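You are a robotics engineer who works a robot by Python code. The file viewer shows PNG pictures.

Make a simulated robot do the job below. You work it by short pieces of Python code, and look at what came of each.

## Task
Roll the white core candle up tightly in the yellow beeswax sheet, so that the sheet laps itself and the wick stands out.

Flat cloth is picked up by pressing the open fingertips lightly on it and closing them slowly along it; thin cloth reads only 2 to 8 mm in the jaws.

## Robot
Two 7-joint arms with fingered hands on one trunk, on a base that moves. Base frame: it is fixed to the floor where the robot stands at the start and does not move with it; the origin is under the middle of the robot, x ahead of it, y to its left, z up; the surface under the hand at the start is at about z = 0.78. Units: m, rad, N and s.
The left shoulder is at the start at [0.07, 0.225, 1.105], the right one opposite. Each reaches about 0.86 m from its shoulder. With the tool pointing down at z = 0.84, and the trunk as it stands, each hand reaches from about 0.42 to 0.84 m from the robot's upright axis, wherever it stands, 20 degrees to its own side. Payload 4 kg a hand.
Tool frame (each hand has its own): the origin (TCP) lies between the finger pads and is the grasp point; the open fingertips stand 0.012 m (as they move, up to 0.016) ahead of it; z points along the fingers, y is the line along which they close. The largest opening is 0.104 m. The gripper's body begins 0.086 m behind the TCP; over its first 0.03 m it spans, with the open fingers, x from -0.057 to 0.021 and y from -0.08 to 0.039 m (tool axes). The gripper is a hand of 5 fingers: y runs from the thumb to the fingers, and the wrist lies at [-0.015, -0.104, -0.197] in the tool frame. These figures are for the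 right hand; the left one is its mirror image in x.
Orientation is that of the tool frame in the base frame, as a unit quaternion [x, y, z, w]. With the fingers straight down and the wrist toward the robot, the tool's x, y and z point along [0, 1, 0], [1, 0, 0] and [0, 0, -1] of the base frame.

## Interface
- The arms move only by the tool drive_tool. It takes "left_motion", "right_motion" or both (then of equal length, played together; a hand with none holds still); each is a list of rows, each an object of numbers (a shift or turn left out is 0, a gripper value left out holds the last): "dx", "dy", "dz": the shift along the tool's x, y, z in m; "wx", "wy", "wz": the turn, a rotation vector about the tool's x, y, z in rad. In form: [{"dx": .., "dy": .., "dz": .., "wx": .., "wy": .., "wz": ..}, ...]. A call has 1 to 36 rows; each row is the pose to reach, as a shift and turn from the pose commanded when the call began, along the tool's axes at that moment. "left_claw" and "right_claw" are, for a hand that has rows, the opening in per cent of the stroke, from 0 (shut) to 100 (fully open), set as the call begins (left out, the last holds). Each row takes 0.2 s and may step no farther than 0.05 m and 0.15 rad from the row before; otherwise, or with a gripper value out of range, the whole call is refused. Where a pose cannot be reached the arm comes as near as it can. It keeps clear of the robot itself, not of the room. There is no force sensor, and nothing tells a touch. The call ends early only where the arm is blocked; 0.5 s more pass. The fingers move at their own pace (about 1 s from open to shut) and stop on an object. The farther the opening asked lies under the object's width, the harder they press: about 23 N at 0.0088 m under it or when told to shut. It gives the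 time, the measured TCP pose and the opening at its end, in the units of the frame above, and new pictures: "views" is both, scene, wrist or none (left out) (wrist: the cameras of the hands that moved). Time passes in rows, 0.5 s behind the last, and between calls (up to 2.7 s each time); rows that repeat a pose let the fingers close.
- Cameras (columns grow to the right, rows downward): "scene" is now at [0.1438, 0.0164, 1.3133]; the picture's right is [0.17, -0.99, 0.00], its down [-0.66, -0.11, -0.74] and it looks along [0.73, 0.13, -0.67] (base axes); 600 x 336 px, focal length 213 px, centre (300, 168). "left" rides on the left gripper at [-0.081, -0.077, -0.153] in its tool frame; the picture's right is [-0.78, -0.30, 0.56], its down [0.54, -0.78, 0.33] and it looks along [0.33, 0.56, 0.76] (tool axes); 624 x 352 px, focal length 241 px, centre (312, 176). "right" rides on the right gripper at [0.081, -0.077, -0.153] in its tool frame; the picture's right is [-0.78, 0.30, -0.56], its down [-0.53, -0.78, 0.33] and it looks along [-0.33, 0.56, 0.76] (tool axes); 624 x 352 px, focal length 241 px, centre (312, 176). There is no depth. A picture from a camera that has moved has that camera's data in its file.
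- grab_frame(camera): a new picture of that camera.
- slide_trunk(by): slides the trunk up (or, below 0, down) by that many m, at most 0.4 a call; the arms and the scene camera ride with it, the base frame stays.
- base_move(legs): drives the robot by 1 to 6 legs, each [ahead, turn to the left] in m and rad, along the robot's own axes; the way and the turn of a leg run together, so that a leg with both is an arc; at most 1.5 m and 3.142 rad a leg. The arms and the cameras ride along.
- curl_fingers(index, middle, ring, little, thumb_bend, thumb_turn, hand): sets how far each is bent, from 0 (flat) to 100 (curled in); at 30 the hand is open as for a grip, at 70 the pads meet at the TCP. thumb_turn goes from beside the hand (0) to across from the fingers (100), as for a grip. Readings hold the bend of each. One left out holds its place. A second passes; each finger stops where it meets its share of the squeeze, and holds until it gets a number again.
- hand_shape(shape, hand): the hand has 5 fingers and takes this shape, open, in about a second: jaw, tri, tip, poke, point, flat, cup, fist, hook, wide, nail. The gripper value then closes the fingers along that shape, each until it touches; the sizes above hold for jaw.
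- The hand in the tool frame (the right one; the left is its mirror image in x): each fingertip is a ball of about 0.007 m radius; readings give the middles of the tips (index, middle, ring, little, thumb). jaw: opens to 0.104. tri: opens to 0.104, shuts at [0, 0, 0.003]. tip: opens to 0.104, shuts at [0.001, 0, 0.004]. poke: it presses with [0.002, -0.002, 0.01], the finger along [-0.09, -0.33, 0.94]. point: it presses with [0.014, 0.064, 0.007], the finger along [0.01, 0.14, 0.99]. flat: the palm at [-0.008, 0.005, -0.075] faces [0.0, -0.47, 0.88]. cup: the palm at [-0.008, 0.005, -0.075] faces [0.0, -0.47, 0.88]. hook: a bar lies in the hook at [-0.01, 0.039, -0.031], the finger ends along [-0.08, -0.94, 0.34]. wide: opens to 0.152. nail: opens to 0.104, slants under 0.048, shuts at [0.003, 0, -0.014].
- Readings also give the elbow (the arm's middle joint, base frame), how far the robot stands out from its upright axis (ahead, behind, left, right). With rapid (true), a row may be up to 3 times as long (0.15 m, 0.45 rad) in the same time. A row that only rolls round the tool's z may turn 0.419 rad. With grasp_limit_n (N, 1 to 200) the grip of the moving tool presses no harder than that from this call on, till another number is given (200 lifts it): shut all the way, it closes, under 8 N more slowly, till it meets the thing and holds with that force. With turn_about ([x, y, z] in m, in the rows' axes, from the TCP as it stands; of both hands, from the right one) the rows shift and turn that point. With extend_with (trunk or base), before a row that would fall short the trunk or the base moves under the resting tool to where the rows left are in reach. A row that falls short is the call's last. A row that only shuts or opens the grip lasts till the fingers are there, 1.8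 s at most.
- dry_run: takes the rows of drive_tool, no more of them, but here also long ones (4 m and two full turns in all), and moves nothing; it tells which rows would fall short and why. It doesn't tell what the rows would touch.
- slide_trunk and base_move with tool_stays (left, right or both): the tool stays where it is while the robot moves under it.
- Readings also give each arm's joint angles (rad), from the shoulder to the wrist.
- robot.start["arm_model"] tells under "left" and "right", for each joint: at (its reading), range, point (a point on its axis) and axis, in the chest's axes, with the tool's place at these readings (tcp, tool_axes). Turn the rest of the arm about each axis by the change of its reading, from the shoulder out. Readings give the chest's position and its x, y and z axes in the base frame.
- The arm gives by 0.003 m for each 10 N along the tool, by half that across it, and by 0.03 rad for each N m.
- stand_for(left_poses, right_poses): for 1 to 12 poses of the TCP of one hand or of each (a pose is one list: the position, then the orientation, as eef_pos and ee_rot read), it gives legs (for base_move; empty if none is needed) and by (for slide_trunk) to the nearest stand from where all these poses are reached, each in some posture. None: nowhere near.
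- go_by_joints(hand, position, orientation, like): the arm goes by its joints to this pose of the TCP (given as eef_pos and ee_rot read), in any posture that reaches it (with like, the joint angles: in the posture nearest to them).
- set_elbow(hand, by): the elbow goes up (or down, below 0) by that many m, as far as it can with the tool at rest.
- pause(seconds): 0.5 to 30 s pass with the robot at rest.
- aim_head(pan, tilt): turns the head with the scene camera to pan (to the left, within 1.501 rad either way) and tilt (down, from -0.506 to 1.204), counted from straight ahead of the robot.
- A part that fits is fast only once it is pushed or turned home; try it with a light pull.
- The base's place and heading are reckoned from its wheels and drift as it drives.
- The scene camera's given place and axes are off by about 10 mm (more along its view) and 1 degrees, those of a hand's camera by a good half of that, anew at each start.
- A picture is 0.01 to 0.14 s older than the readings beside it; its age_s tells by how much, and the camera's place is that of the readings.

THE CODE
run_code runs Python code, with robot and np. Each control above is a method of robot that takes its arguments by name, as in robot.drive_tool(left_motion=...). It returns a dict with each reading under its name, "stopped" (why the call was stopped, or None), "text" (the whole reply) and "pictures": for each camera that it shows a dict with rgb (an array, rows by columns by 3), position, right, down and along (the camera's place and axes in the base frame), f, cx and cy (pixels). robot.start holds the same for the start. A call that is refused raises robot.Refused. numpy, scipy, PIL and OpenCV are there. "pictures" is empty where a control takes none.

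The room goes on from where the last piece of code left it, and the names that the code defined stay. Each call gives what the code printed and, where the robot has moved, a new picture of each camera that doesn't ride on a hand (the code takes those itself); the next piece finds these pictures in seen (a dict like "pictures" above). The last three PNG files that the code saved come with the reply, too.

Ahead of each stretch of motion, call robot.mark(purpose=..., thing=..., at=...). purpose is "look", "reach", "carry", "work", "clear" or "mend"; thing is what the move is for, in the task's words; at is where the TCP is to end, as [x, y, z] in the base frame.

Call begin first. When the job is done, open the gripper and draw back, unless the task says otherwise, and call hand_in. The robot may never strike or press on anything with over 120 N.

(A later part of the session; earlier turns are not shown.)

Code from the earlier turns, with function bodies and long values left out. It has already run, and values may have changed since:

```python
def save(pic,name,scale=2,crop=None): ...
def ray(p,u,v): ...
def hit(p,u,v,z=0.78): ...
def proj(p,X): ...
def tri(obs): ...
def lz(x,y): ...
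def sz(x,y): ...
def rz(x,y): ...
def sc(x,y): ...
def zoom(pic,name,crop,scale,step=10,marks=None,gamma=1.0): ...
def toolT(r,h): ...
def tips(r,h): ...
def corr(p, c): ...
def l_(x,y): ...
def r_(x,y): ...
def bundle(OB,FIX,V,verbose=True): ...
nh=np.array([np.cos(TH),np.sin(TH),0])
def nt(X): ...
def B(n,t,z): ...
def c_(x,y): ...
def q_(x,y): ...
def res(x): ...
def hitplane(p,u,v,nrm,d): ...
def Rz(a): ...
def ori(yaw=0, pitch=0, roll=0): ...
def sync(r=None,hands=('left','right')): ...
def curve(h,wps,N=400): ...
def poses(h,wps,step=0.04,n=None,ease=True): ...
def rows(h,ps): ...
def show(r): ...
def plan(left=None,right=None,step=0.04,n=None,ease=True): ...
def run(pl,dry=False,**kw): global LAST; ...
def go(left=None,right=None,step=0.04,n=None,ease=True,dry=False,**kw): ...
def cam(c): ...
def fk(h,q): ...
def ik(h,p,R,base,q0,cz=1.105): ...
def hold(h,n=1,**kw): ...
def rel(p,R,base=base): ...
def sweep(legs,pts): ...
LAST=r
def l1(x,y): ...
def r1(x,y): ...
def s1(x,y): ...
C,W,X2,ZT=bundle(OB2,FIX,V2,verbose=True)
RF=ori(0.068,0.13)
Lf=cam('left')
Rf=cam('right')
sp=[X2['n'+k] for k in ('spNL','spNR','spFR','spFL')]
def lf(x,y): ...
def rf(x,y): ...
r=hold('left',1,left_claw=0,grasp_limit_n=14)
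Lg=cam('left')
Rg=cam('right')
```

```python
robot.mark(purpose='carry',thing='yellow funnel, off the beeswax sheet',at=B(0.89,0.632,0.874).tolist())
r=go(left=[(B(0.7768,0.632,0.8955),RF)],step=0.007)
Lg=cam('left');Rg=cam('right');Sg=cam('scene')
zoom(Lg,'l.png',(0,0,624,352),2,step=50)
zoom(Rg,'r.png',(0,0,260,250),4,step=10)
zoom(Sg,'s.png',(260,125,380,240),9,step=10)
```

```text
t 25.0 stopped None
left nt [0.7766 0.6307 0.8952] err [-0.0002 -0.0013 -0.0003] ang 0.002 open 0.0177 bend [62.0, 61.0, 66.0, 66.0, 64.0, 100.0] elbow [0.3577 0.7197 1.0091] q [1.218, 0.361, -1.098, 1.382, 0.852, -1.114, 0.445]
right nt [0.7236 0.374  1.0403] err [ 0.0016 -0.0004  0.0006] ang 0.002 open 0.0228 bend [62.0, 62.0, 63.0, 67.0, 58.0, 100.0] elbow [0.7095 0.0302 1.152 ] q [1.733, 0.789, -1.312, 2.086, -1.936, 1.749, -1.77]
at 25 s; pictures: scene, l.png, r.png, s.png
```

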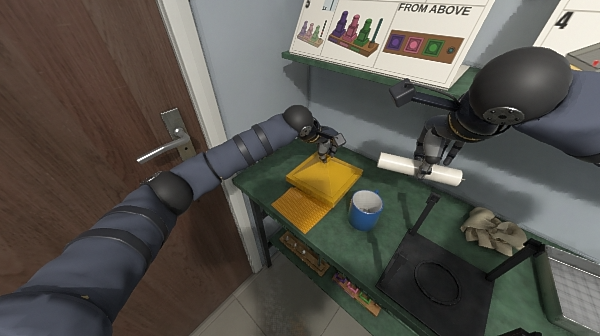

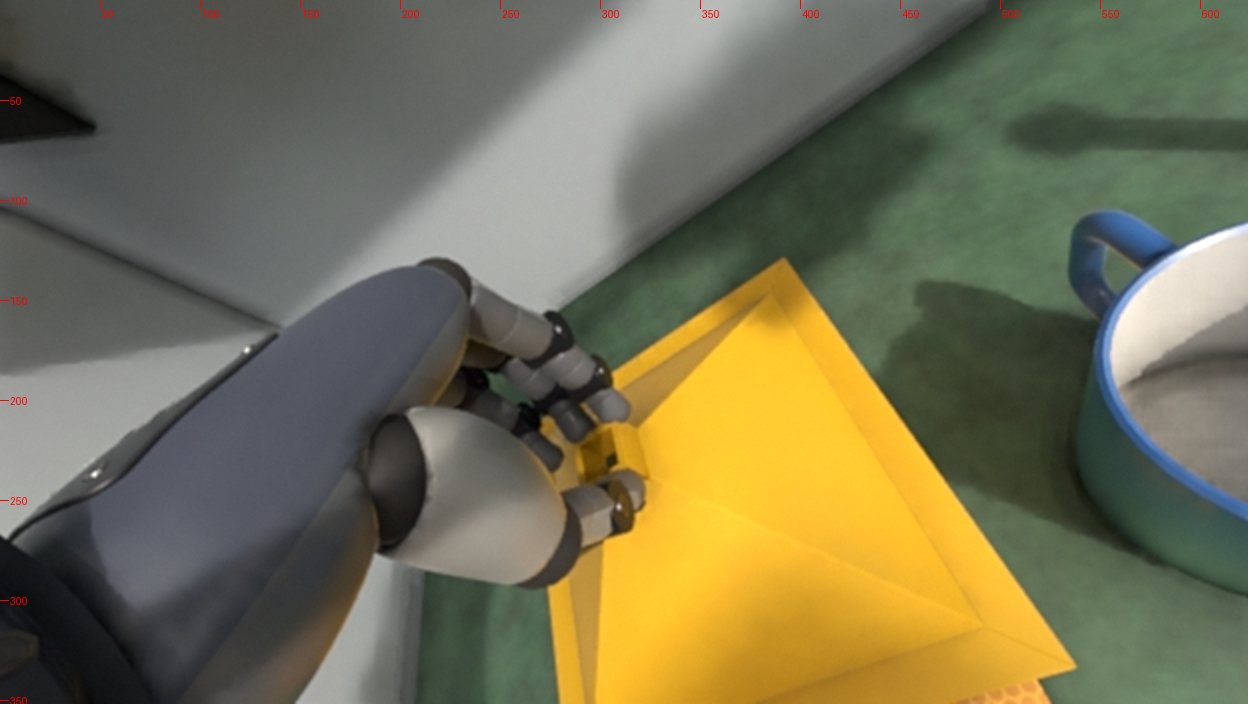

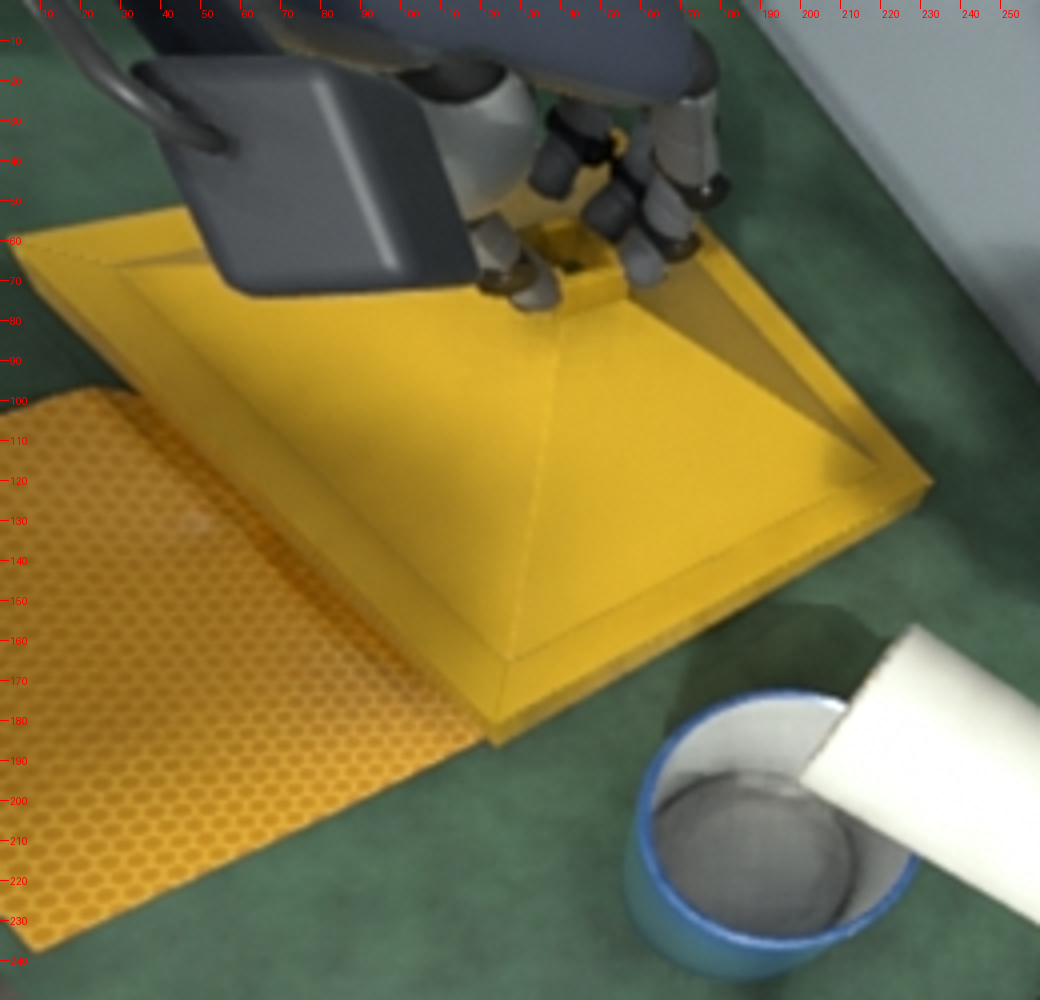

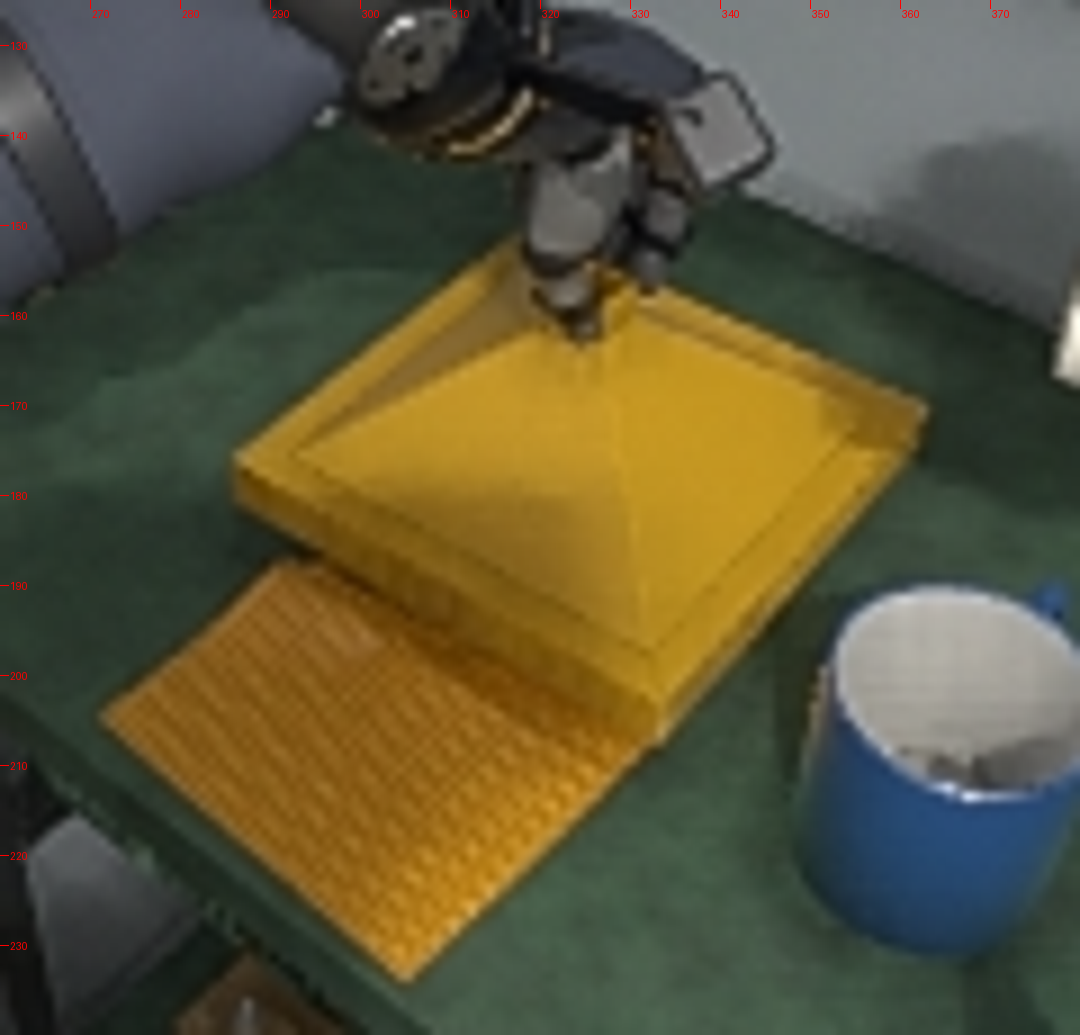

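```python
L1,R1,S1=W['L1'],W['R1'],W['S1']
X,e=tri([(L1,86,84.5),(S1,282.3,56.5)]);print('shelf low corner',nt(X),e)
print('back edge',nt(hit(S1,308.5,131,ZT)),nt(hit(L1,267.5,147,ZT)),nt(hit(R1,250,80,ZT)),nt(hit(Rg,260,96,ZT)),nt(hit(Lg,400,72,ZT)))
print('front edge',nt(hit(S1,232.5,179.5,ZT)),nt(hit(L1,624,222,ZT)),nt(hit(L1,400,287,ZT)),nt(hit(R1,0,240,ZT)),nt(hit(R1,108,351,ZT)))
go(left=[(B(0.80,0.632,0.90),RF),(B(0.888,0.632,0.90),RF),(B(0.888,0.632,0.874),RF)],dry=True,step=0.025)
```

```text
shelf low corner [0.8112 0.8491 1.1482] [array([ 0.1, -0.1]), array([-0., -0.])]
back edge [0.9999 0.8968 0.7826] [1.0077 0.8909 0.7826] [1.0063 0.6219 0.7826] [0.9999 0.5807 0.7826] [0.9996 0.4962 0.7826]
front edge [0.5675 0.8901 0.7826] [0.5652 0.4348 0.7826] [0.5682 0.6636 0.7826] [0.5665 0.552  0.7826] [0.5654 0.3819 0.7826]
every row is in reach
left fingertips at the last pose, as now bent (base frame): [[1.041, 0.358, 0.872], [1.046, 0.374, 0.873], [1.043, 0.391, 0.876], [1.047, 0.407, 0.888], [1.012, 0.37, 0.87]]
at 25 s; pictures: scene
```

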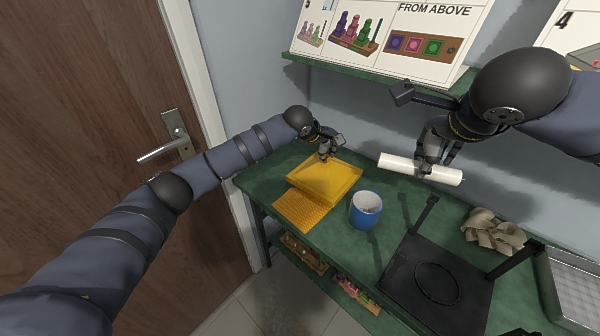

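```python
RF2=ori(0.02,0.13)
r=go(left=[(B(0.80,0.632,0.90),RF),(B(0.894,0.634,0.897),RF2)],step=0.022)
Lg=cam('left');Rg=cam('right');Sg=cam('scene')
zoom(Lg,'l.png',(0,0,624,352),2,step=50)
zoom(Rg,'r.png',(0,0,300,250),4,step=10)
zoom(Sg,'s.png',(260,125,380,240),9,step=10)
```

```text
t 27.0 stopped None
left nt [0.8923 0.6318 0.8961] err [-0.0017 -0.0022 -0.0009] ang 0.009 open 0.019 bend [62.0, 63.0, 66.0, 66.0, 64.0, 100.0] elbow [0.4532 0.6087 1.0651] q [1.405, -0.093, -1.028, 0.469, 1.023, -0.885, -0.042]
right nt [0.7234 0.3743 1.0404] err [ 0.0014 -0.0001  0.0007] ang 0.002 open 0.0228 bend [62.0, 62.0, 63.0, 67.0, 58.0, 100.0] elbow [0.7095 0.0302 1.152 ] q [1.733, 0.789, -1.314, 2.086, -1.936, 1.749, -1.77]
at 27 s; pictures: scene, l.png, r.png, s.png
```

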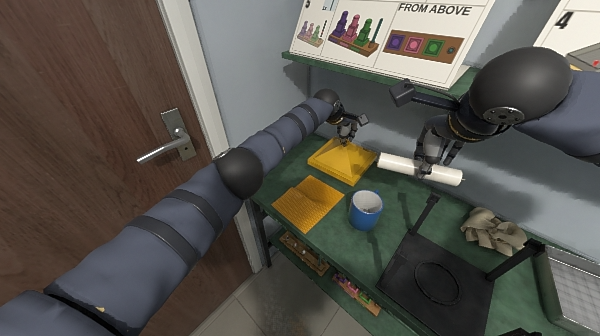

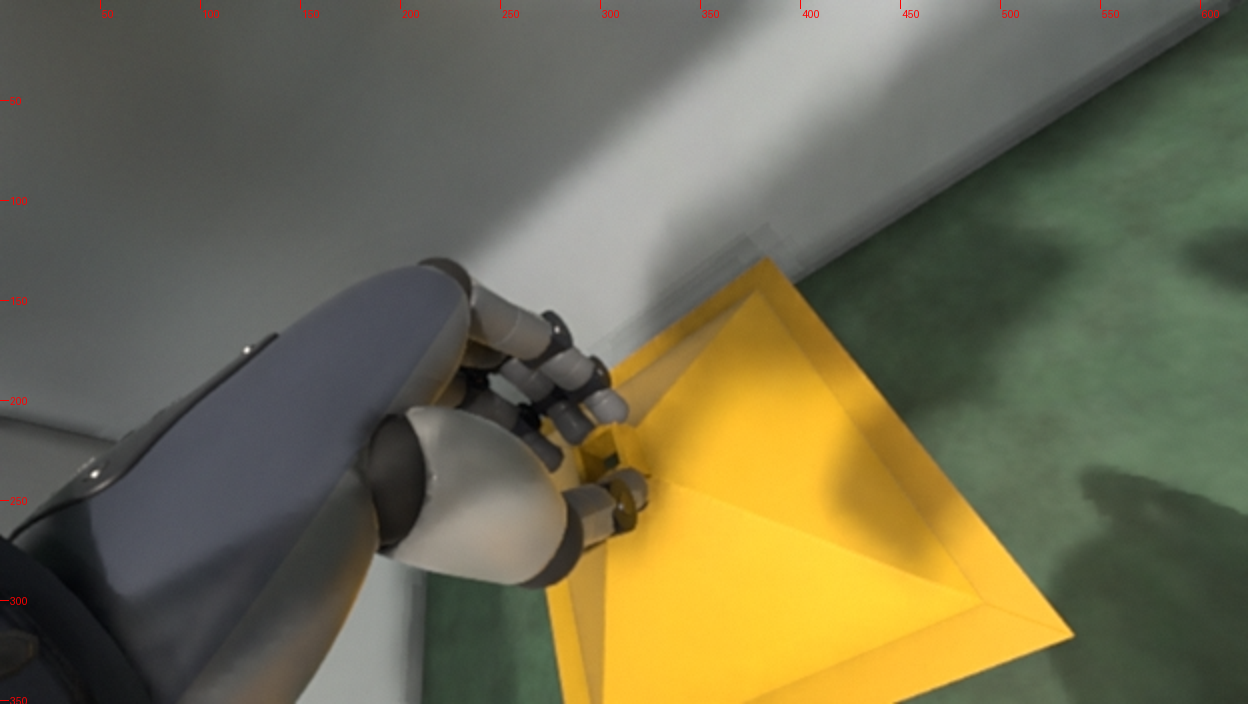

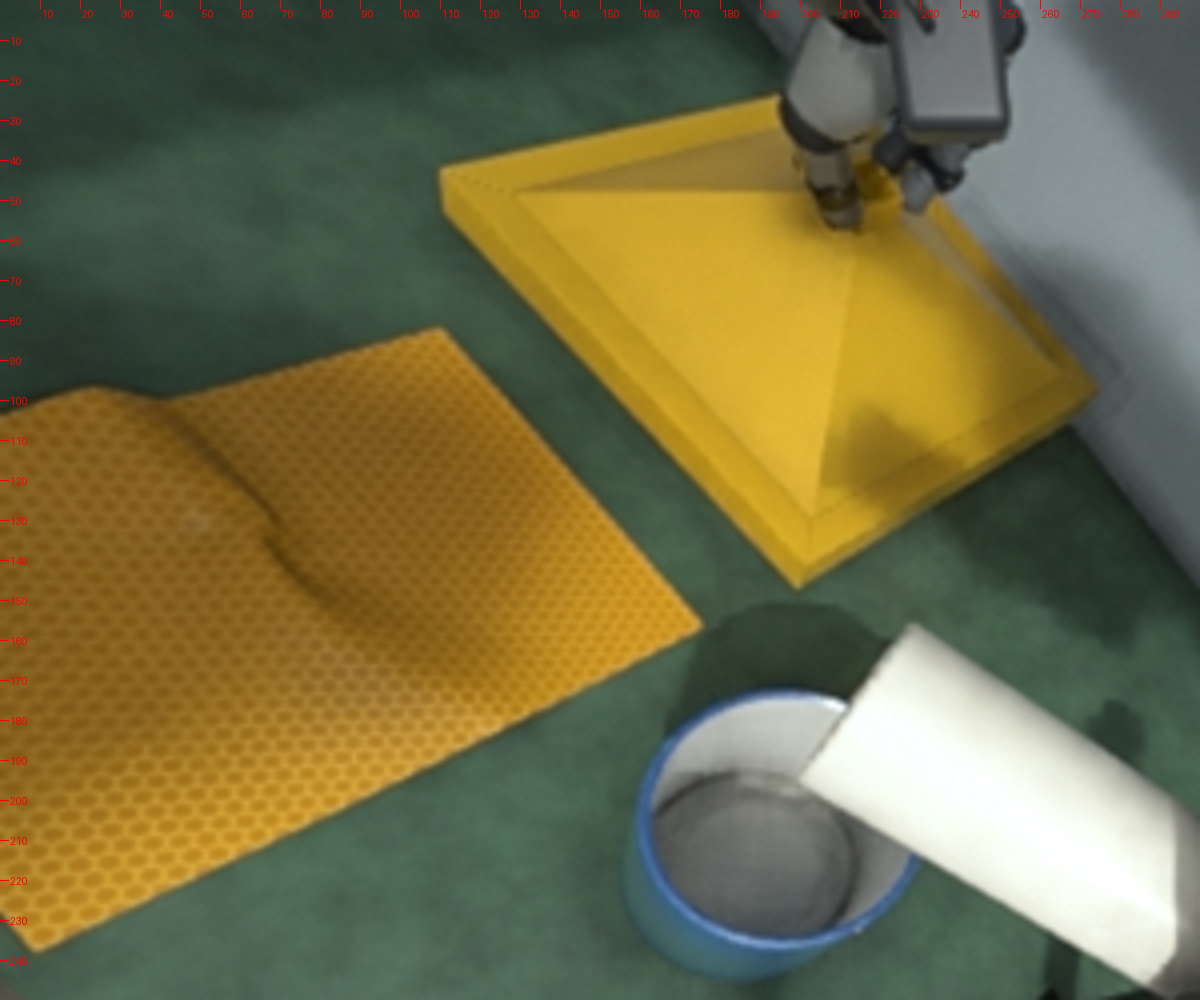

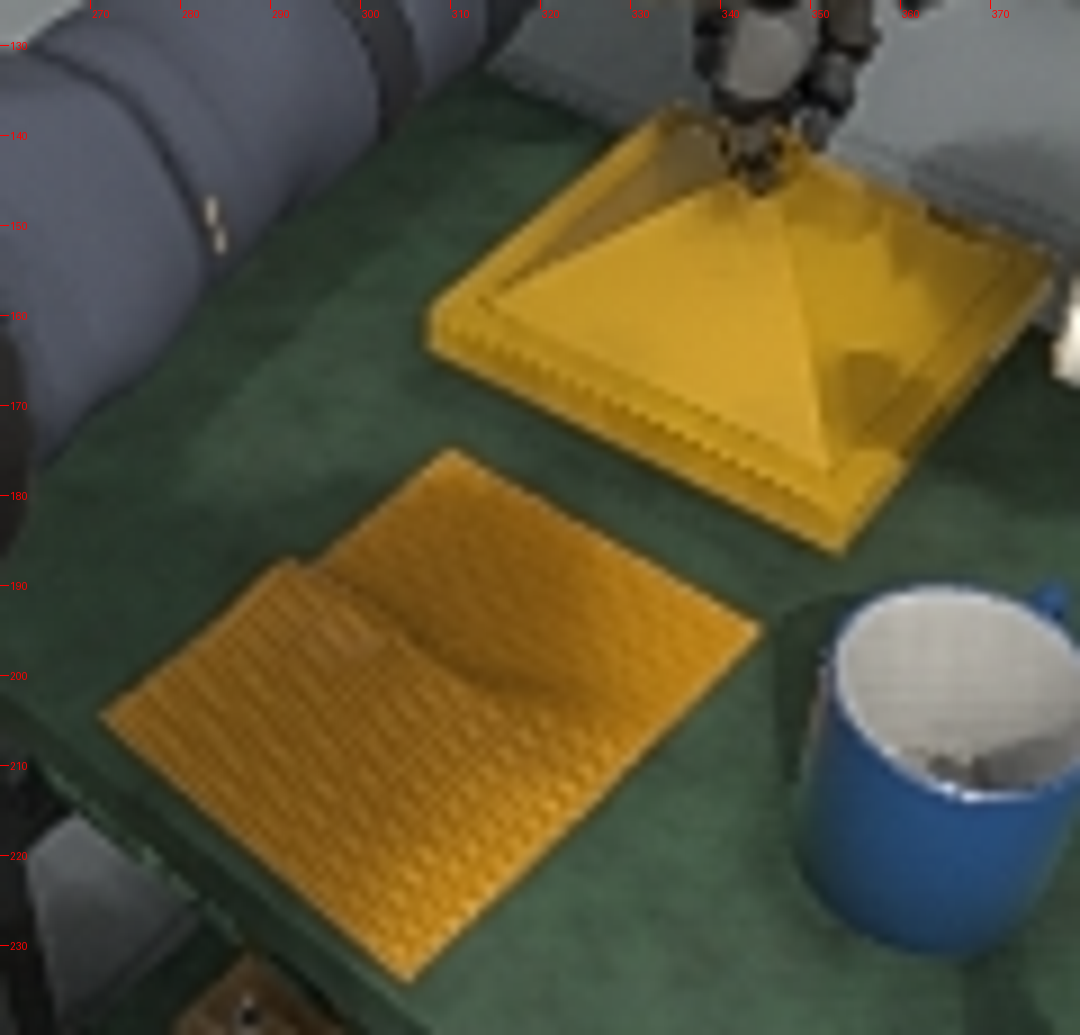

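```python
def rg(x,y): return (Rg,x/4,y/4)
def sg(x,y): return (Sg,260+x/9,125+y/9)
SH={}
for k,o in {'FL':[rg(443,326),sg(453,447)],'FR':[rg(705,626),sg(765,628)],'NR':[rg(37,953),sg(407,984)],'ridgeL':[rg(95,386),sg(283,558)],'valleyL':[rg(165,400),sg(312,563)],'fNL':[rg(444,212),sg(428,350)],'fNR':[rg(798,590),sg(840,556)]}.items():
    X,e=tri(o);SH[k]=X;print(k,nt(X),e,[nt(hit(*a,ZT+0.002)) for a in o])
print(nt(hit(*sg(97,716),ZT+0.002)))
r=go(left=[(B(0.894,0.634,0.8725),RF2)],step=0.008)
```

```text
FL [0.7657 0.6906 0.7912] [array([0.4, 0.6]), array([-0.2, -0.2])] [array([0.7682, 0.696 , 0.7846]), array([0.7708, 0.6939, 0.7846])]
FR [0.7684 0.5442 0.7889] [array([0.2, 0.2]), array([-0.1, -0.1])] [array([0.7699, 0.5458, 0.7846]), array([0.772 , 0.5454, 0.7846])]
NR [0.5724 0.5479 0.7876] [array([0.8, 0.5]), array([-0.3, -0.2])] [array([0.5719, 0.5497, 0.7846]), array([0.5738, 0.5481, 0.7846])]
ridgeL [0.6681 0.6911 0.8032] [array([0.5, 0.6]), array([-0.1, -0.2])] [array([0.6702, 0.7047, 0.7846]), array([0.6801, 0.7029, 0.7846])]
valleyL [0.6811 0.689  0.7916] [array([0.4, 0.5]), array([-0.1, -0.2])] [array([0.6821, 0.6944, 0.7846]), array([0.6855, 0.6928, 0.7846])]
fNL [0.7873 0.7221 0.8104] [array([0.1, 0.3]), array([-0.1, -0.1])] [array([0.7984, 0.7426, 0.7846]), array([0.8106, 0.741 , 0.7846])]
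fNR [0.8001 0.5348 0.808 ] [array([-0.1, -0.1]), array([0.1, 0. ])] [array([0.8107, 0.5413, 0.7846]), array([0.8218, 0.544 , 0.7846])]
[0.5811 0.6992 0.7846]
t 28.3 stopped None
left nt [0.8934 0.6336 0.8719] err [-0.0006 -0.0004 -0.0006] ang 0.004 open 0.0198 bend [62.0, 62.0, 66.0, 66.0, 64.0, 100.0] elbow [0.4531 0.6092 1.0597] q [1.412, -0.096, -1.192, 0.415, 1.194, -0.805, -0.072]
right nt [0.7236 0.3737 1.0405] err [ 0.0016 -0.0007  0.0008] ang 0.002 open 0.0212 bend [61.0, 62.0, 63.0, 67.0, 59.0, 100.0] elbow [0.7083 0.0308 1.151 ] q [1.737, 0.787, -1.311, 2.082, -1.932, 1.752, -1.772]
at 28 s; pictures: scene
```

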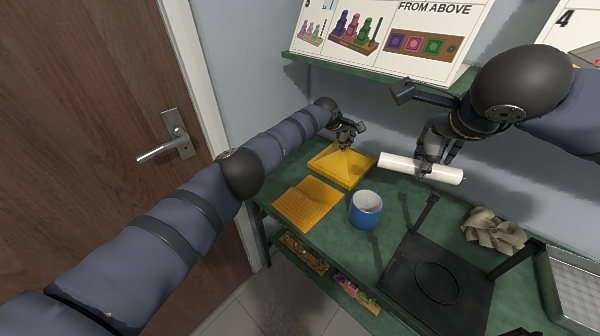

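```python
robot.mark(purpose='clear',thing='yellow funnel',at=B(0.53,0.62,0.89).tolist())
r=hold('left',1,left_claw=50)
r=go(left=[(B(0.88,0.634,0.905),RF2),(B(0.75,0.63,0.925),ori(0,0.15)),(B(0.55,0.62,0.89),ori(-0.03,0.25))],step=0.04,left_claw=100)
Lg=cam('left');Rg=cam('right');Sg=cam('scene')
zoom(Lg,'l.png',(0,0,624,352),2,step=50)
zoom(Rg,'r.png',(0,0,400,320),3,step=20)
print(r['right_fingertips'])
```

```text
t 29.8 stopped None
left nt [0.8936 0.6336 0.8715] err [-0.0004 -0.0004 -0.001 ] ang 0.004 open 0.0499 bend [50.0, 50.0, 50.0, 50.0, 50.0, 100.0] elbow [0.4563 0.6034 1.0619] q [1.412, -0.099, -1.19, 0.407, 1.196, -0.803, -0.077]
right nt [0.7234 0.3738 1.0404] err [ 0.0014 -0.0006  0.0007] ang 0.002 open 0.0212 bend [61.0, 62.0, 63.0, 67.0, 59.0, 100.0] elbow [0.7083 0.0308 1.151 ] q [1.737, 0.789, -1.311, 2.082, -1.932, 1.752, -1.772]
t 32.7 stopped None
left nt [0.5505 0.6206 0.8907] err [0.0005 0.0006 0.0007] ang 0.005 open 0.097 bend [32.0, 30.0, 30.0, 30.0, 34.0, 97.0] elbow [0.1369 0.8053 1.043 ] q [1.152, 1.098, -1.29, 2.304, 0.778, -0.915, 0.792]
right nt [0.7232 0.3738 1.0405] err [ 0.0012 -0.0006  0.0008] ang 0.002 open 0.0212 bend [61.0, 62.0, 63.0, 67.0, 59.0, 100.0] elbow [0.7083 0.0308 1.151 ] q [1.735, 0.789, -1.312, 2.084, -1.934, 1.751, -1.77]
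[[0.0065, 0.0174, 0.0049], [-0.0108, 0.0186, 0.004], [-0.0265, 0.0167, -0.0003], [-0.0428, 0.0127, -0.0121], [0.0001, -0.0233, 0.0032]]
at 33 s; pictures: scene, l.png, r.png
```

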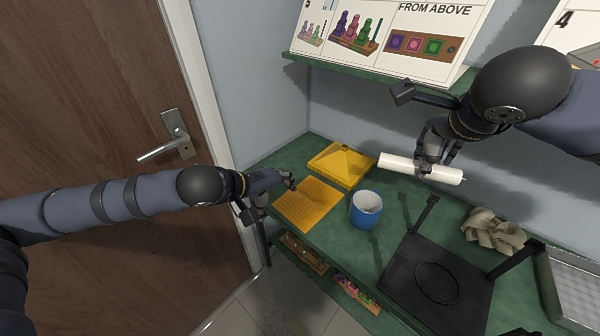

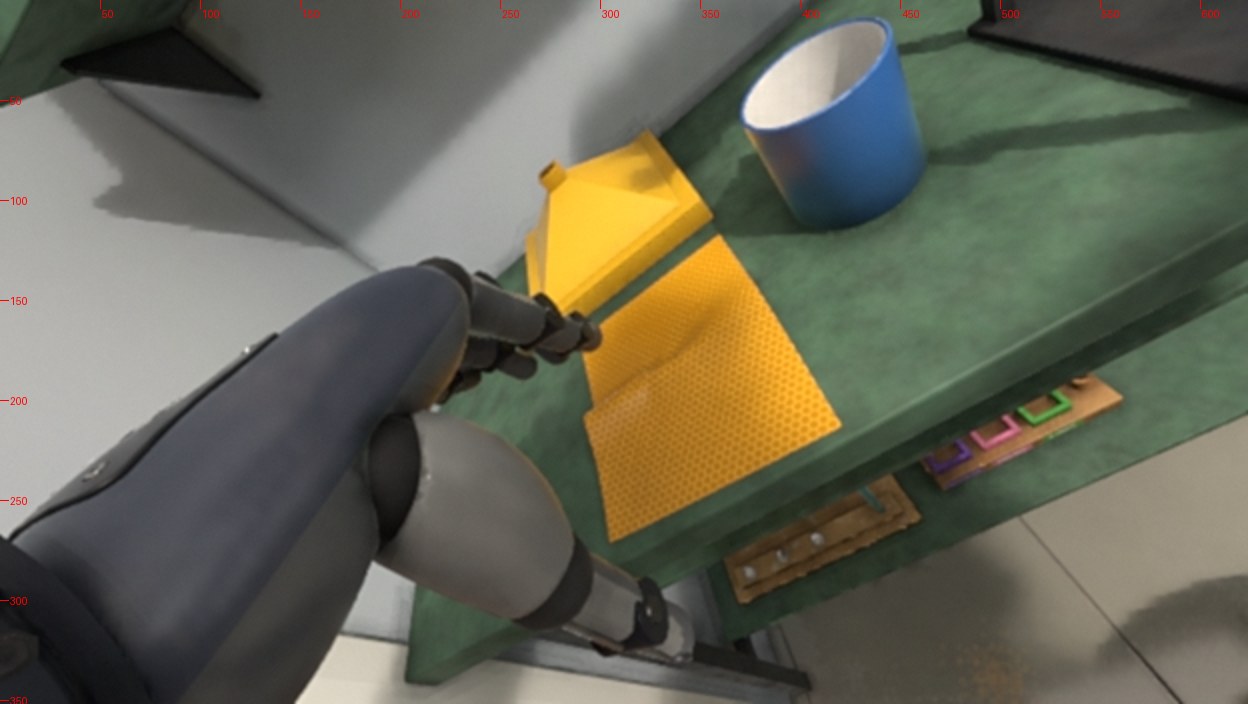

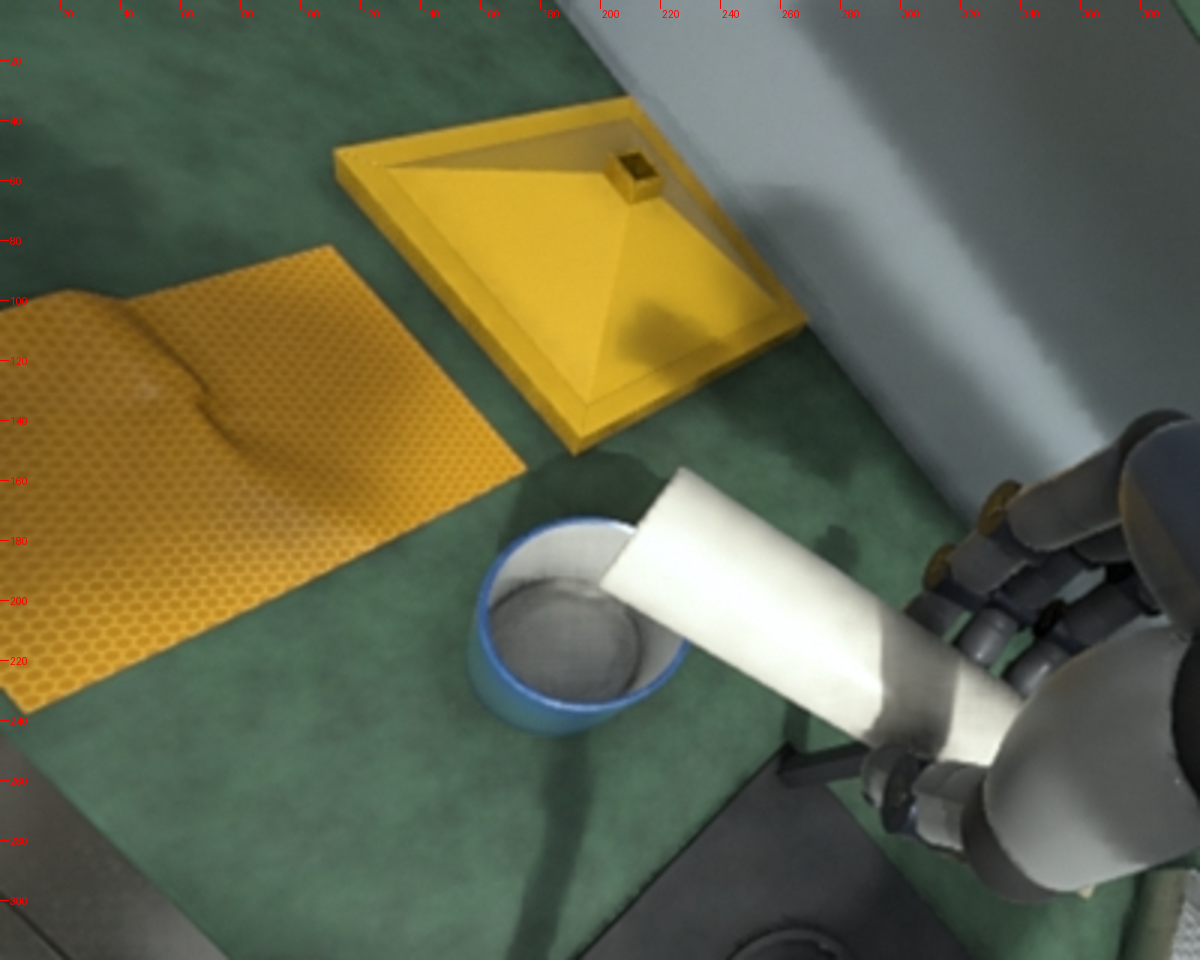

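```python
zoom(Lg,'l.png',(260,70,440,290),6,step=10)
```

```text
at 33 s; pictures: l.png
```

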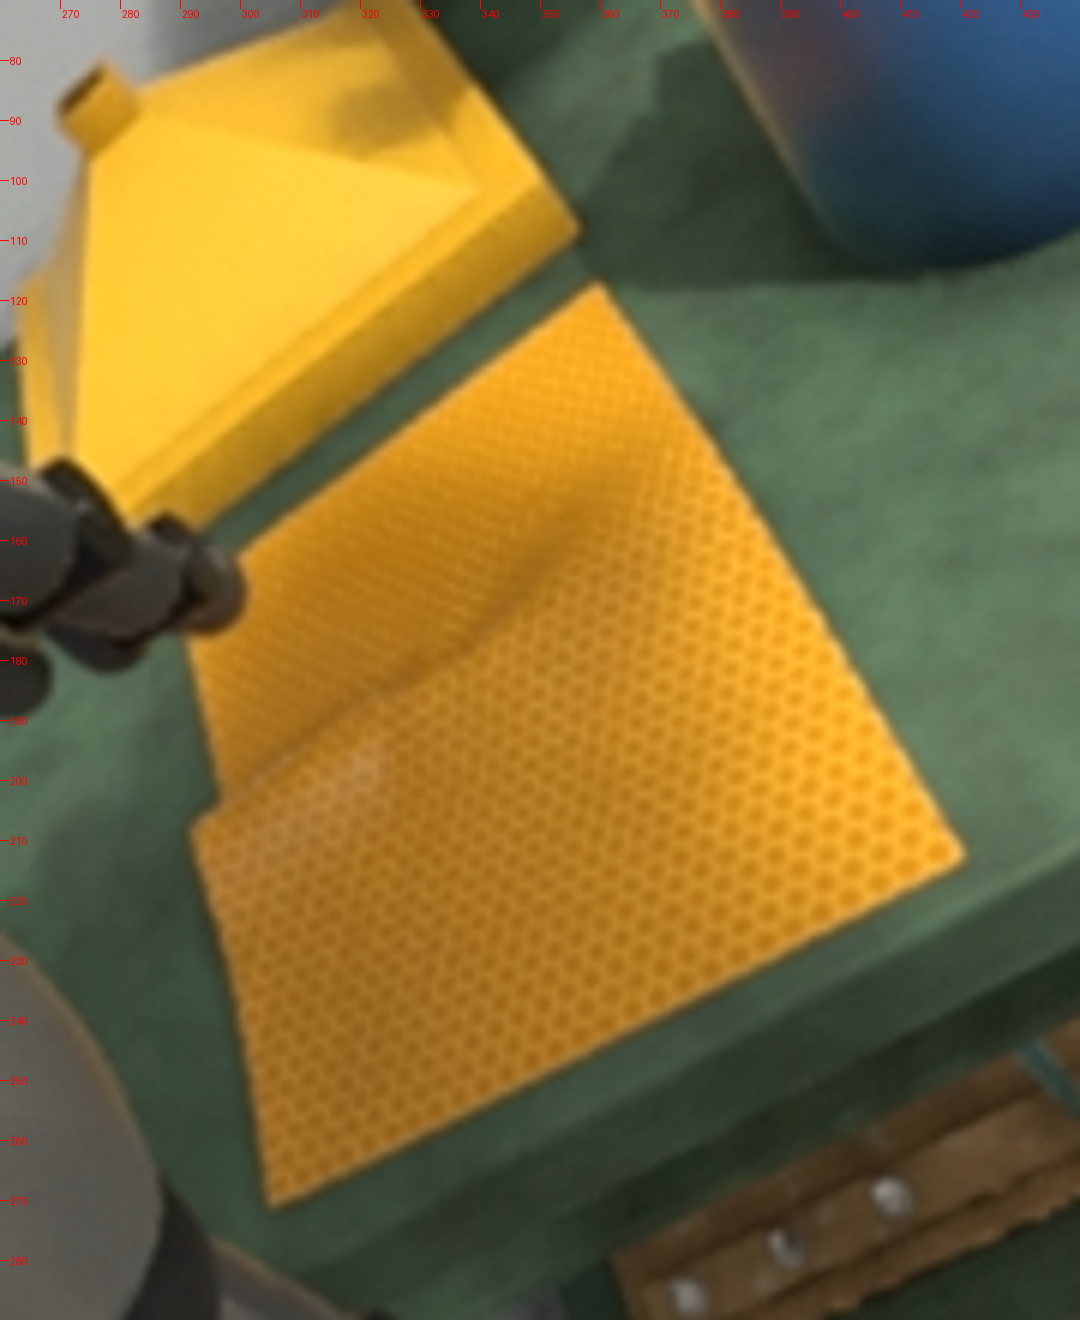

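```python
def lg(x,y): return (Lg,260+x/6,70+y/6)
def rg(x,y): return (Rg,x/3,y/3)
for k,o in {'NL':[lg(270,1209),(Sg,260+97/9,125+716/9)],'NR':[lg(967,856),rg(27,715)],'FR':[lg(600,280),rg(528,469)],'ridge':[lg(190,830),rg(72,290)],'fNRb':[lg(582,232),rg(579,456)]}.items():
    X,e=tri(o);print(k,nt(X),e,[nt(hit(*a,ZT+0.002)) for a in o])
print('edge',nt(hit(*lg(1080,845),ZT)),nt(hit(*lg(400,1228),ZT)))
BASE=LAST['robot x, y, heading']
def sim(h,wps,cz=None):
    q=np.array(LAST[h+'_joint angles']);cz=cz or LAST['chest position'][2]
    ps=poses(h,wps,0.03,ease=False)
    for i,(p,R) in enumerate(ps):
        q,e,pts=ik(h,p,R,BASE,q,cz)
        if i%3==2 or i==len(ps)-1: print(nt(p),q.round(2),round(e,2),'elbow',nt(pts[3]),'wrist',nt(pts[5]))
wp=[(B(0.65,0.48,1.0),ori(0.3)),(B(0.60,0.61,0.88),ori(0)),(B(0.60,0.61,0.80),ori(0))]
sim('right',wp)
```

```text
NL [0.5859 0.7071 0.7731] [array([ 0.5, -0.2]), array([-0.2, -0.2])] [array([0.5791, 0.7   , 0.7846]), array([0.5803, 0.6985, 0.7846])]
NR [0.572  0.5499 0.7846] [array([ 0.6, -0.1]), array([-0.1, -0.5])] [array([0.5722, 0.5503, 0.7846]), array([0.5718, 0.5493, 0.7846])]
FR [0.7704 0.5463 0.783 ] [array([ 0.1, -0. ]), array([-0. , -0.1])] [array([0.7682, 0.5464, 0.7846]), array([0.7698, 0.5457, 0.7846])]
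ridge [0.6689 0.6949 0.7983] [array([ 0.1, -0. ]), array([-0.1, -0.2])] [array([0.6835, 0.7049, 0.7846]), array([0.6704, 0.7039, 0.7846])]
fNRb [0.7993 0.542  0.779 ] [array([ 0.8, -0.2]), array([-0.3, -0.7])] [array([0.7918, 0.5431, 0.7846]), array([0.7965, 0.5391, 0.7846])]
edge [0.5654 0.5351 0.7826] [0.5635 0.6729 0.7826]
[0.6709 0.4425 1.0181] [ 1.72  0.53 -1.37  2.05 -1.98  1.83 -1.53] 0.0 elbow [0.7117 0.1214 1.1547] wrist [0.5768 0.3947 1.2154]
[0.6369 0.5113 0.983 ] [ 1.68  0.28 -1.45  1.89 -2.06  1.87 -1.35] 0.0 elbow [0.6962 0.2064 1.1439] wrist [0.539  0.4719 1.1802]
[0.6085 0.5862 0.9283] [ 1.6  -0.   -1.54  1.59 -2.14  1.87 -1.2 ] 0.0 elbow [0.6567 0.289  1.1169] wrist [0.5061 0.5607 1.1256]
[0.6    0.61   0.8595] [ 1.49 -0.11 -1.64  1.43 -2.21  1.82 -1.1 ] 0.0 elbow [0.6333 0.3174 1.079 ] wrist [0.4955 0.595  1.0568]
[0.6  0.61 0.8 ] [ 1.4  -0.12 -1.72  1.39 -2.28  1.74 -1.07] 0.0 elbow [0.6271 0.3181 1.0478] wrist [0.4955 0.595  0.9973]
at 33 s; pictures: none, as the robot has not moved
```

```python
def at_tip(R,loc,X): return np.asarray(X)-R@np.asarray(loc)
RL=ori(-0.02,0.25,0.0)
ft=np.array([[-0.006, 0.0581, 0.0025], [0.0106, 0.0594, 0.0046], [0.0286, 0.06, -0.0007]])
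for ro in (-0.08,0,0.08): print(ro,(ft@ori(-0.02,0.25,ro).T)[:,2].round(4))
RL=ori(-0.02,0.25,0.07)
loc=ft[:2].mean(0)
p1=at_tip(RL,loc,B(0.609,0.622,0.7815+0.007))
robot.mark(purpose='reach',thing='yellow beeswax sheet',at=p1.tolist())
r=go(left=[(p1+[0,0,0.02],RL),(p1,RL)],step=0.02)
print([nt(x) for x in tips(r,'left')])
Lh=cam('left');zoom(Lh,'l.png',(200,60,460,290),5,step=20)
Rh=cam('right');zoom(Rh,'r.png',(0,60,200,260),5,step=20)
```

```text
-0.08 [0.0124 0.0094 0.0133]
0 [0.012  0.0102 0.0155]
0.08 [0.0115 0.0111 0.0177]
t 35.2 stopped None
left nt [0.5482 0.6206 0.7774] err [-0.003  -0.      0.0002] ang 0.005 open 0.097 bend [32.0, 30.0, 30.0, 30.0, 34.0, 97.0] elbow [0.1387 0.79   0.9889] q [0.878, 1.019, -1.374, 2.189, 0.325, -0.815, 0.915]
right nt [0.7232 0.3739 1.0406] err [ 0.0012 -0.0005  0.0009] ang 0.0 open 0.0212 bend [61.0, 62.0, 63.0, 67.0, 59.0, 100.0] elbow [0.7071 0.0306 1.1524] q [1.731, 0.791, -1.314, 2.087, -1.937, 1.747, -1.768]
[array([0.6025, 0.6135, 0.7867]), array([0.6069, 0.6302, 0.7883]), array([0.6053, 0.6466, 0.7933]), array([0.5987, 0.6607, 0.8136]), array([0.4908, 0.622 , 0.7615])]
at 36 s; pictures: scene, l.png, r.png
```

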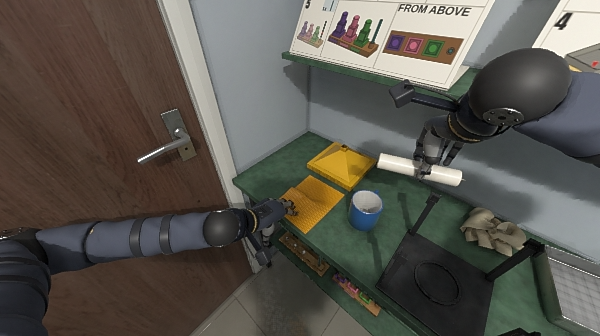

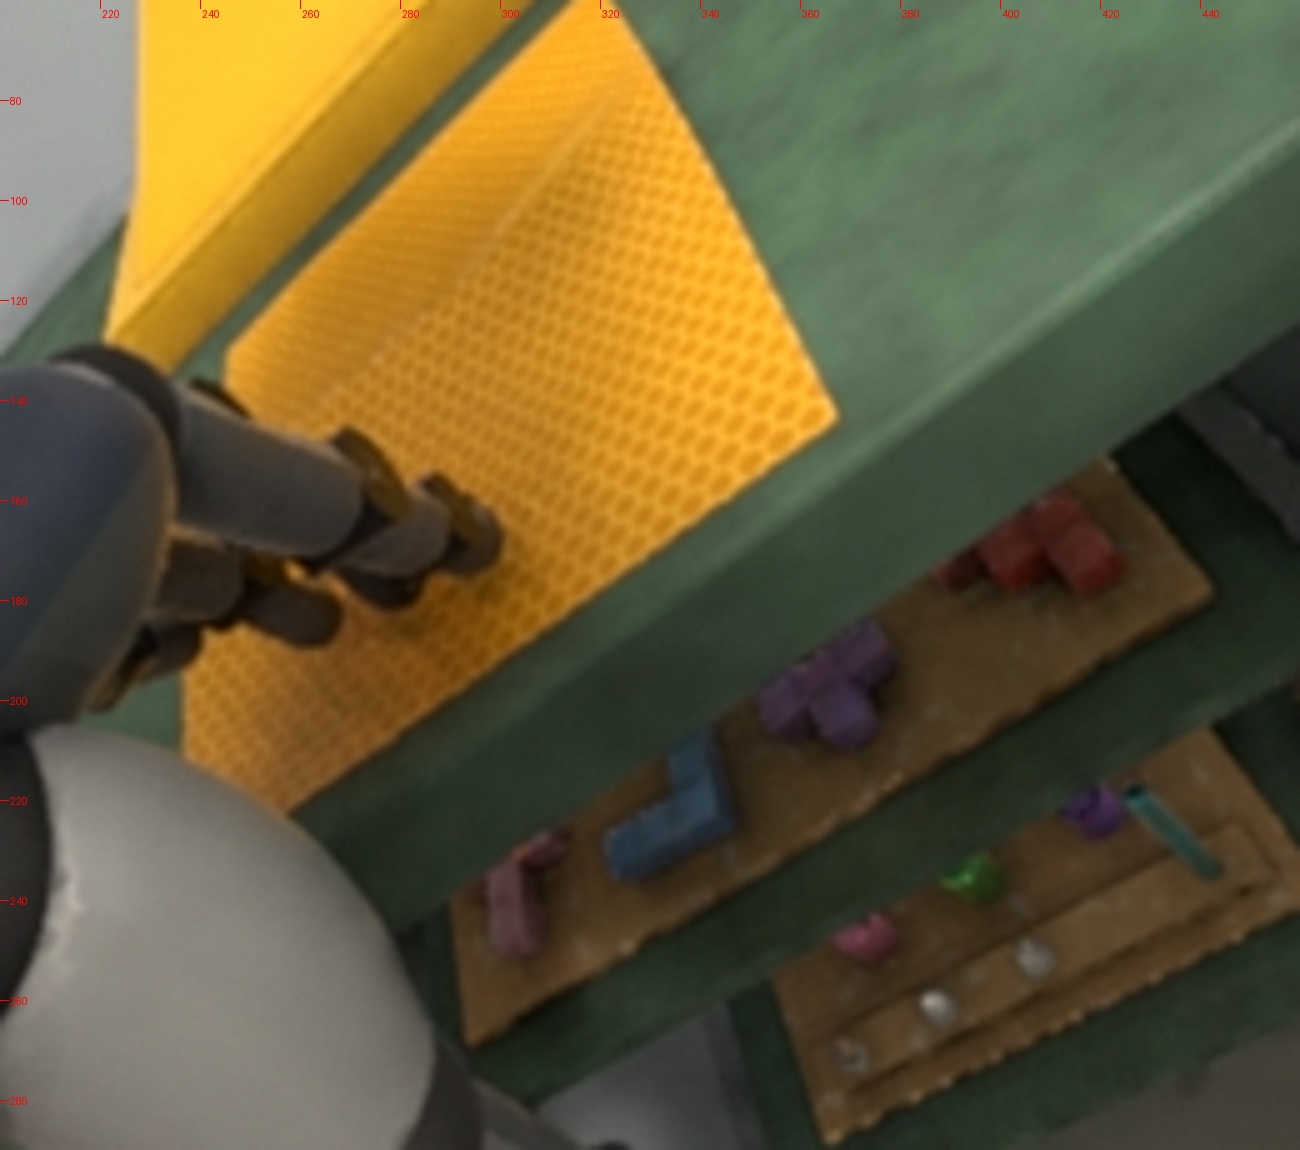

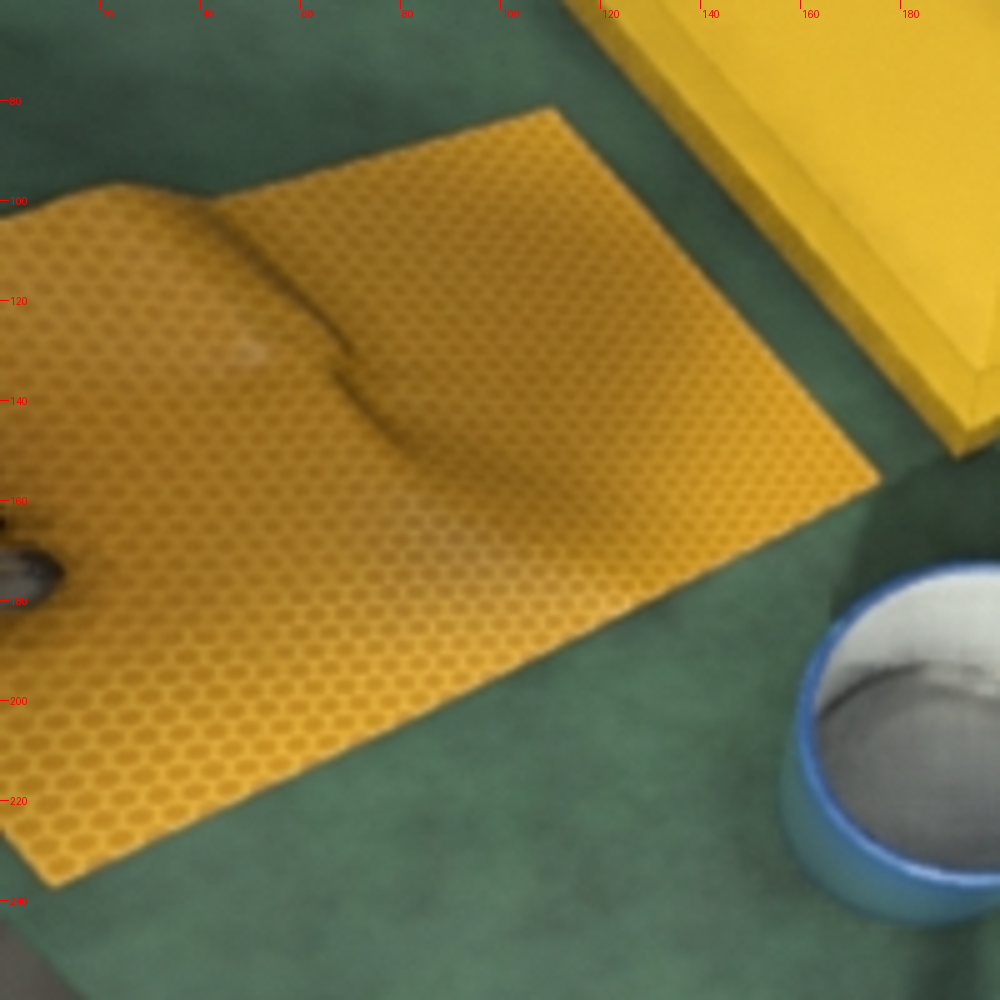

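```python
def lh(x,y): return (Lh,200+x/5,60+y/5)
def rh(x,y): return (Rh,x/5,60+y/5)
for k,o in {'NR':[lh(841,417),rh(52,888)],'NR2':[lh(841,417),lg(967,856)],'FL':[lh(226,353),rh(555,104)],'index':[lh(464,538),rh(30,578)]}.items():
    X,e=tri(o);print(k,nt(X),e)
print(proj(Lh,tips(r,'left')[0]),lh(464,538)[1:],proj(Rh,tips(r,'left')[0]))
zoom(Lh,'l.png',(250,140,320,200),16,step=10,gamma=0.8)
print(r['chest position'],r['chest axes'])
```

```text
NR [0.5724 0.5494 0.782 ] [array([-1.2,  0.5]), array([0.5, 0.7])]
NR2 [0.5759 0.5498 0.7784] [array([-0.8,  0.8]), array([ 0.6, -0.5])]
FL [0.7702 0.6975 0.782 ] [array([-0.5,  0.2]), array([0.5, 0.5])]
index [0.6053 0.6159 0.7846] [array([ 0., -0.]), array([-0., -0.])]
[293.43614643 166.75796264] (292.8, 167.6) [  3.54704283 177.84212011]
[0.2721, 0.1857, 1.1084] [[0.9629, 0.2697, -0.0001], [-0.2697, 0.9629, 0.0], [0.0001, 0.0001, 1.0]]
at 36 s; pictures: l.png
```

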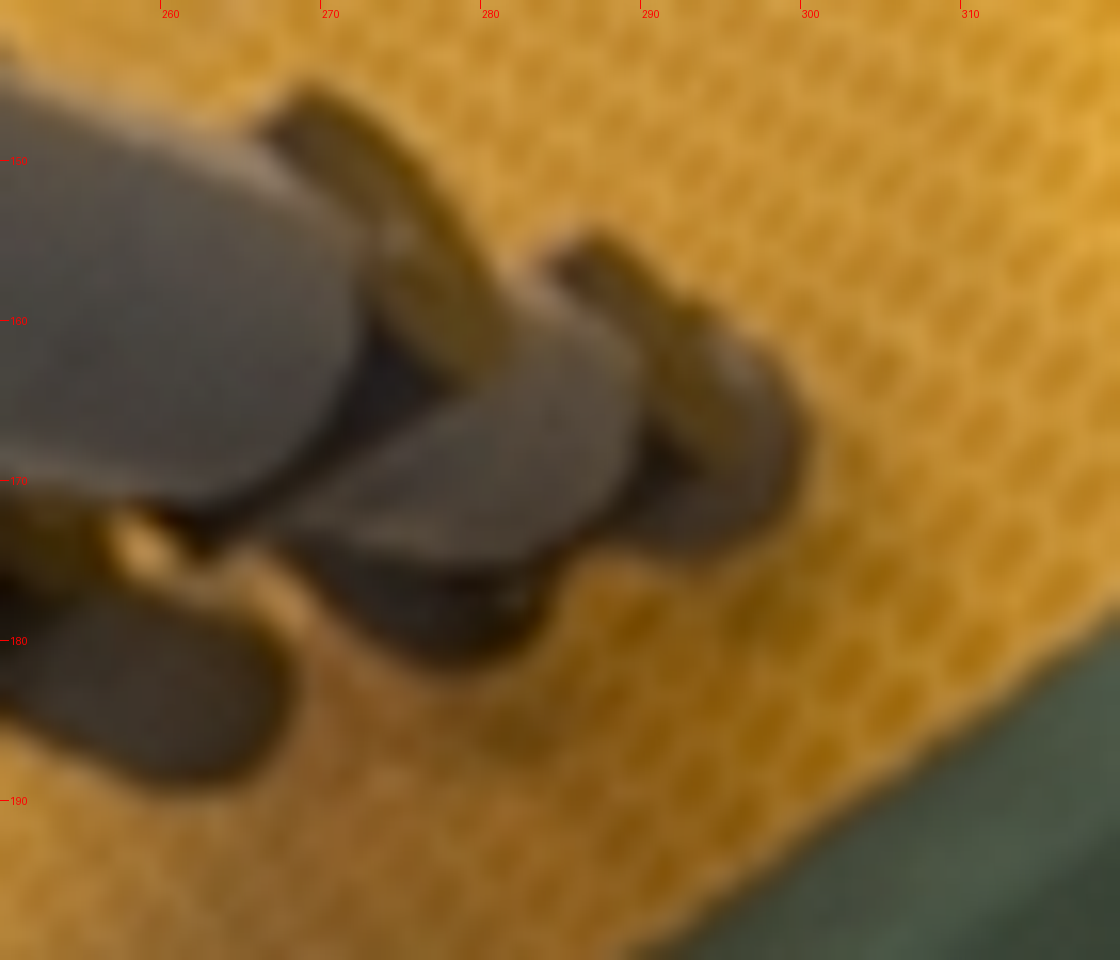

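```python
p2=p1+[0,0,-0.0025]
robot.mark(purpose='work',thing='yellow beeswax sheet',at=(p2-0.035*nh).tolist())
r=run({'left':[(p2,RL),(p2-0.004*nh,RL),(p2-0.010*nh,RL),(p2-0.015*nh,RL)]})
print([nt(x) for x in tips(r,'left')])
Lh=cam('left');zoom(Lh,'l.png',(200,60,460,290),5,step=20)
Rh=cam('right');zoom(Rh,'r.png',(0,60,200,260),5,step=20)
```

```text
t 37.0 stopped None
left nt [0.5355 0.6199 0.7759] err [-0.0007 -0.0008  0.0012] ang 0.002 open 0.0956 bend [31.0, 30.0, 30.0, 30.0, 34.0, 97.0] elbow [0.1259 0.7893 0.9927] q [0.848, 1.054, -1.37, 2.222, 0.295, -0.808, 0.93]
right nt [0.7231 0.3739 1.0406] err [ 0.0011 -0.0005  0.0009] ang 0.0 open 0.0212 bend [61.0, 62.0, 63.0, 67.0, 59.0, 100.0] elbow [0.7078 0.0345 1.1509] q [1.731, 0.791, -1.314, 2.087, -1.937, 1.747, -1.768]
[array([0.593 , 0.613 , 0.7877]), array([0.5943, 0.6299, 0.7872]), array([0.5926, 0.6459, 0.7918]), array([0.586 , 0.6599, 0.8121]), array([0.4781, 0.6212, 0.76  ])]
at 38 s; pictures: scene, l.png, r.png
```

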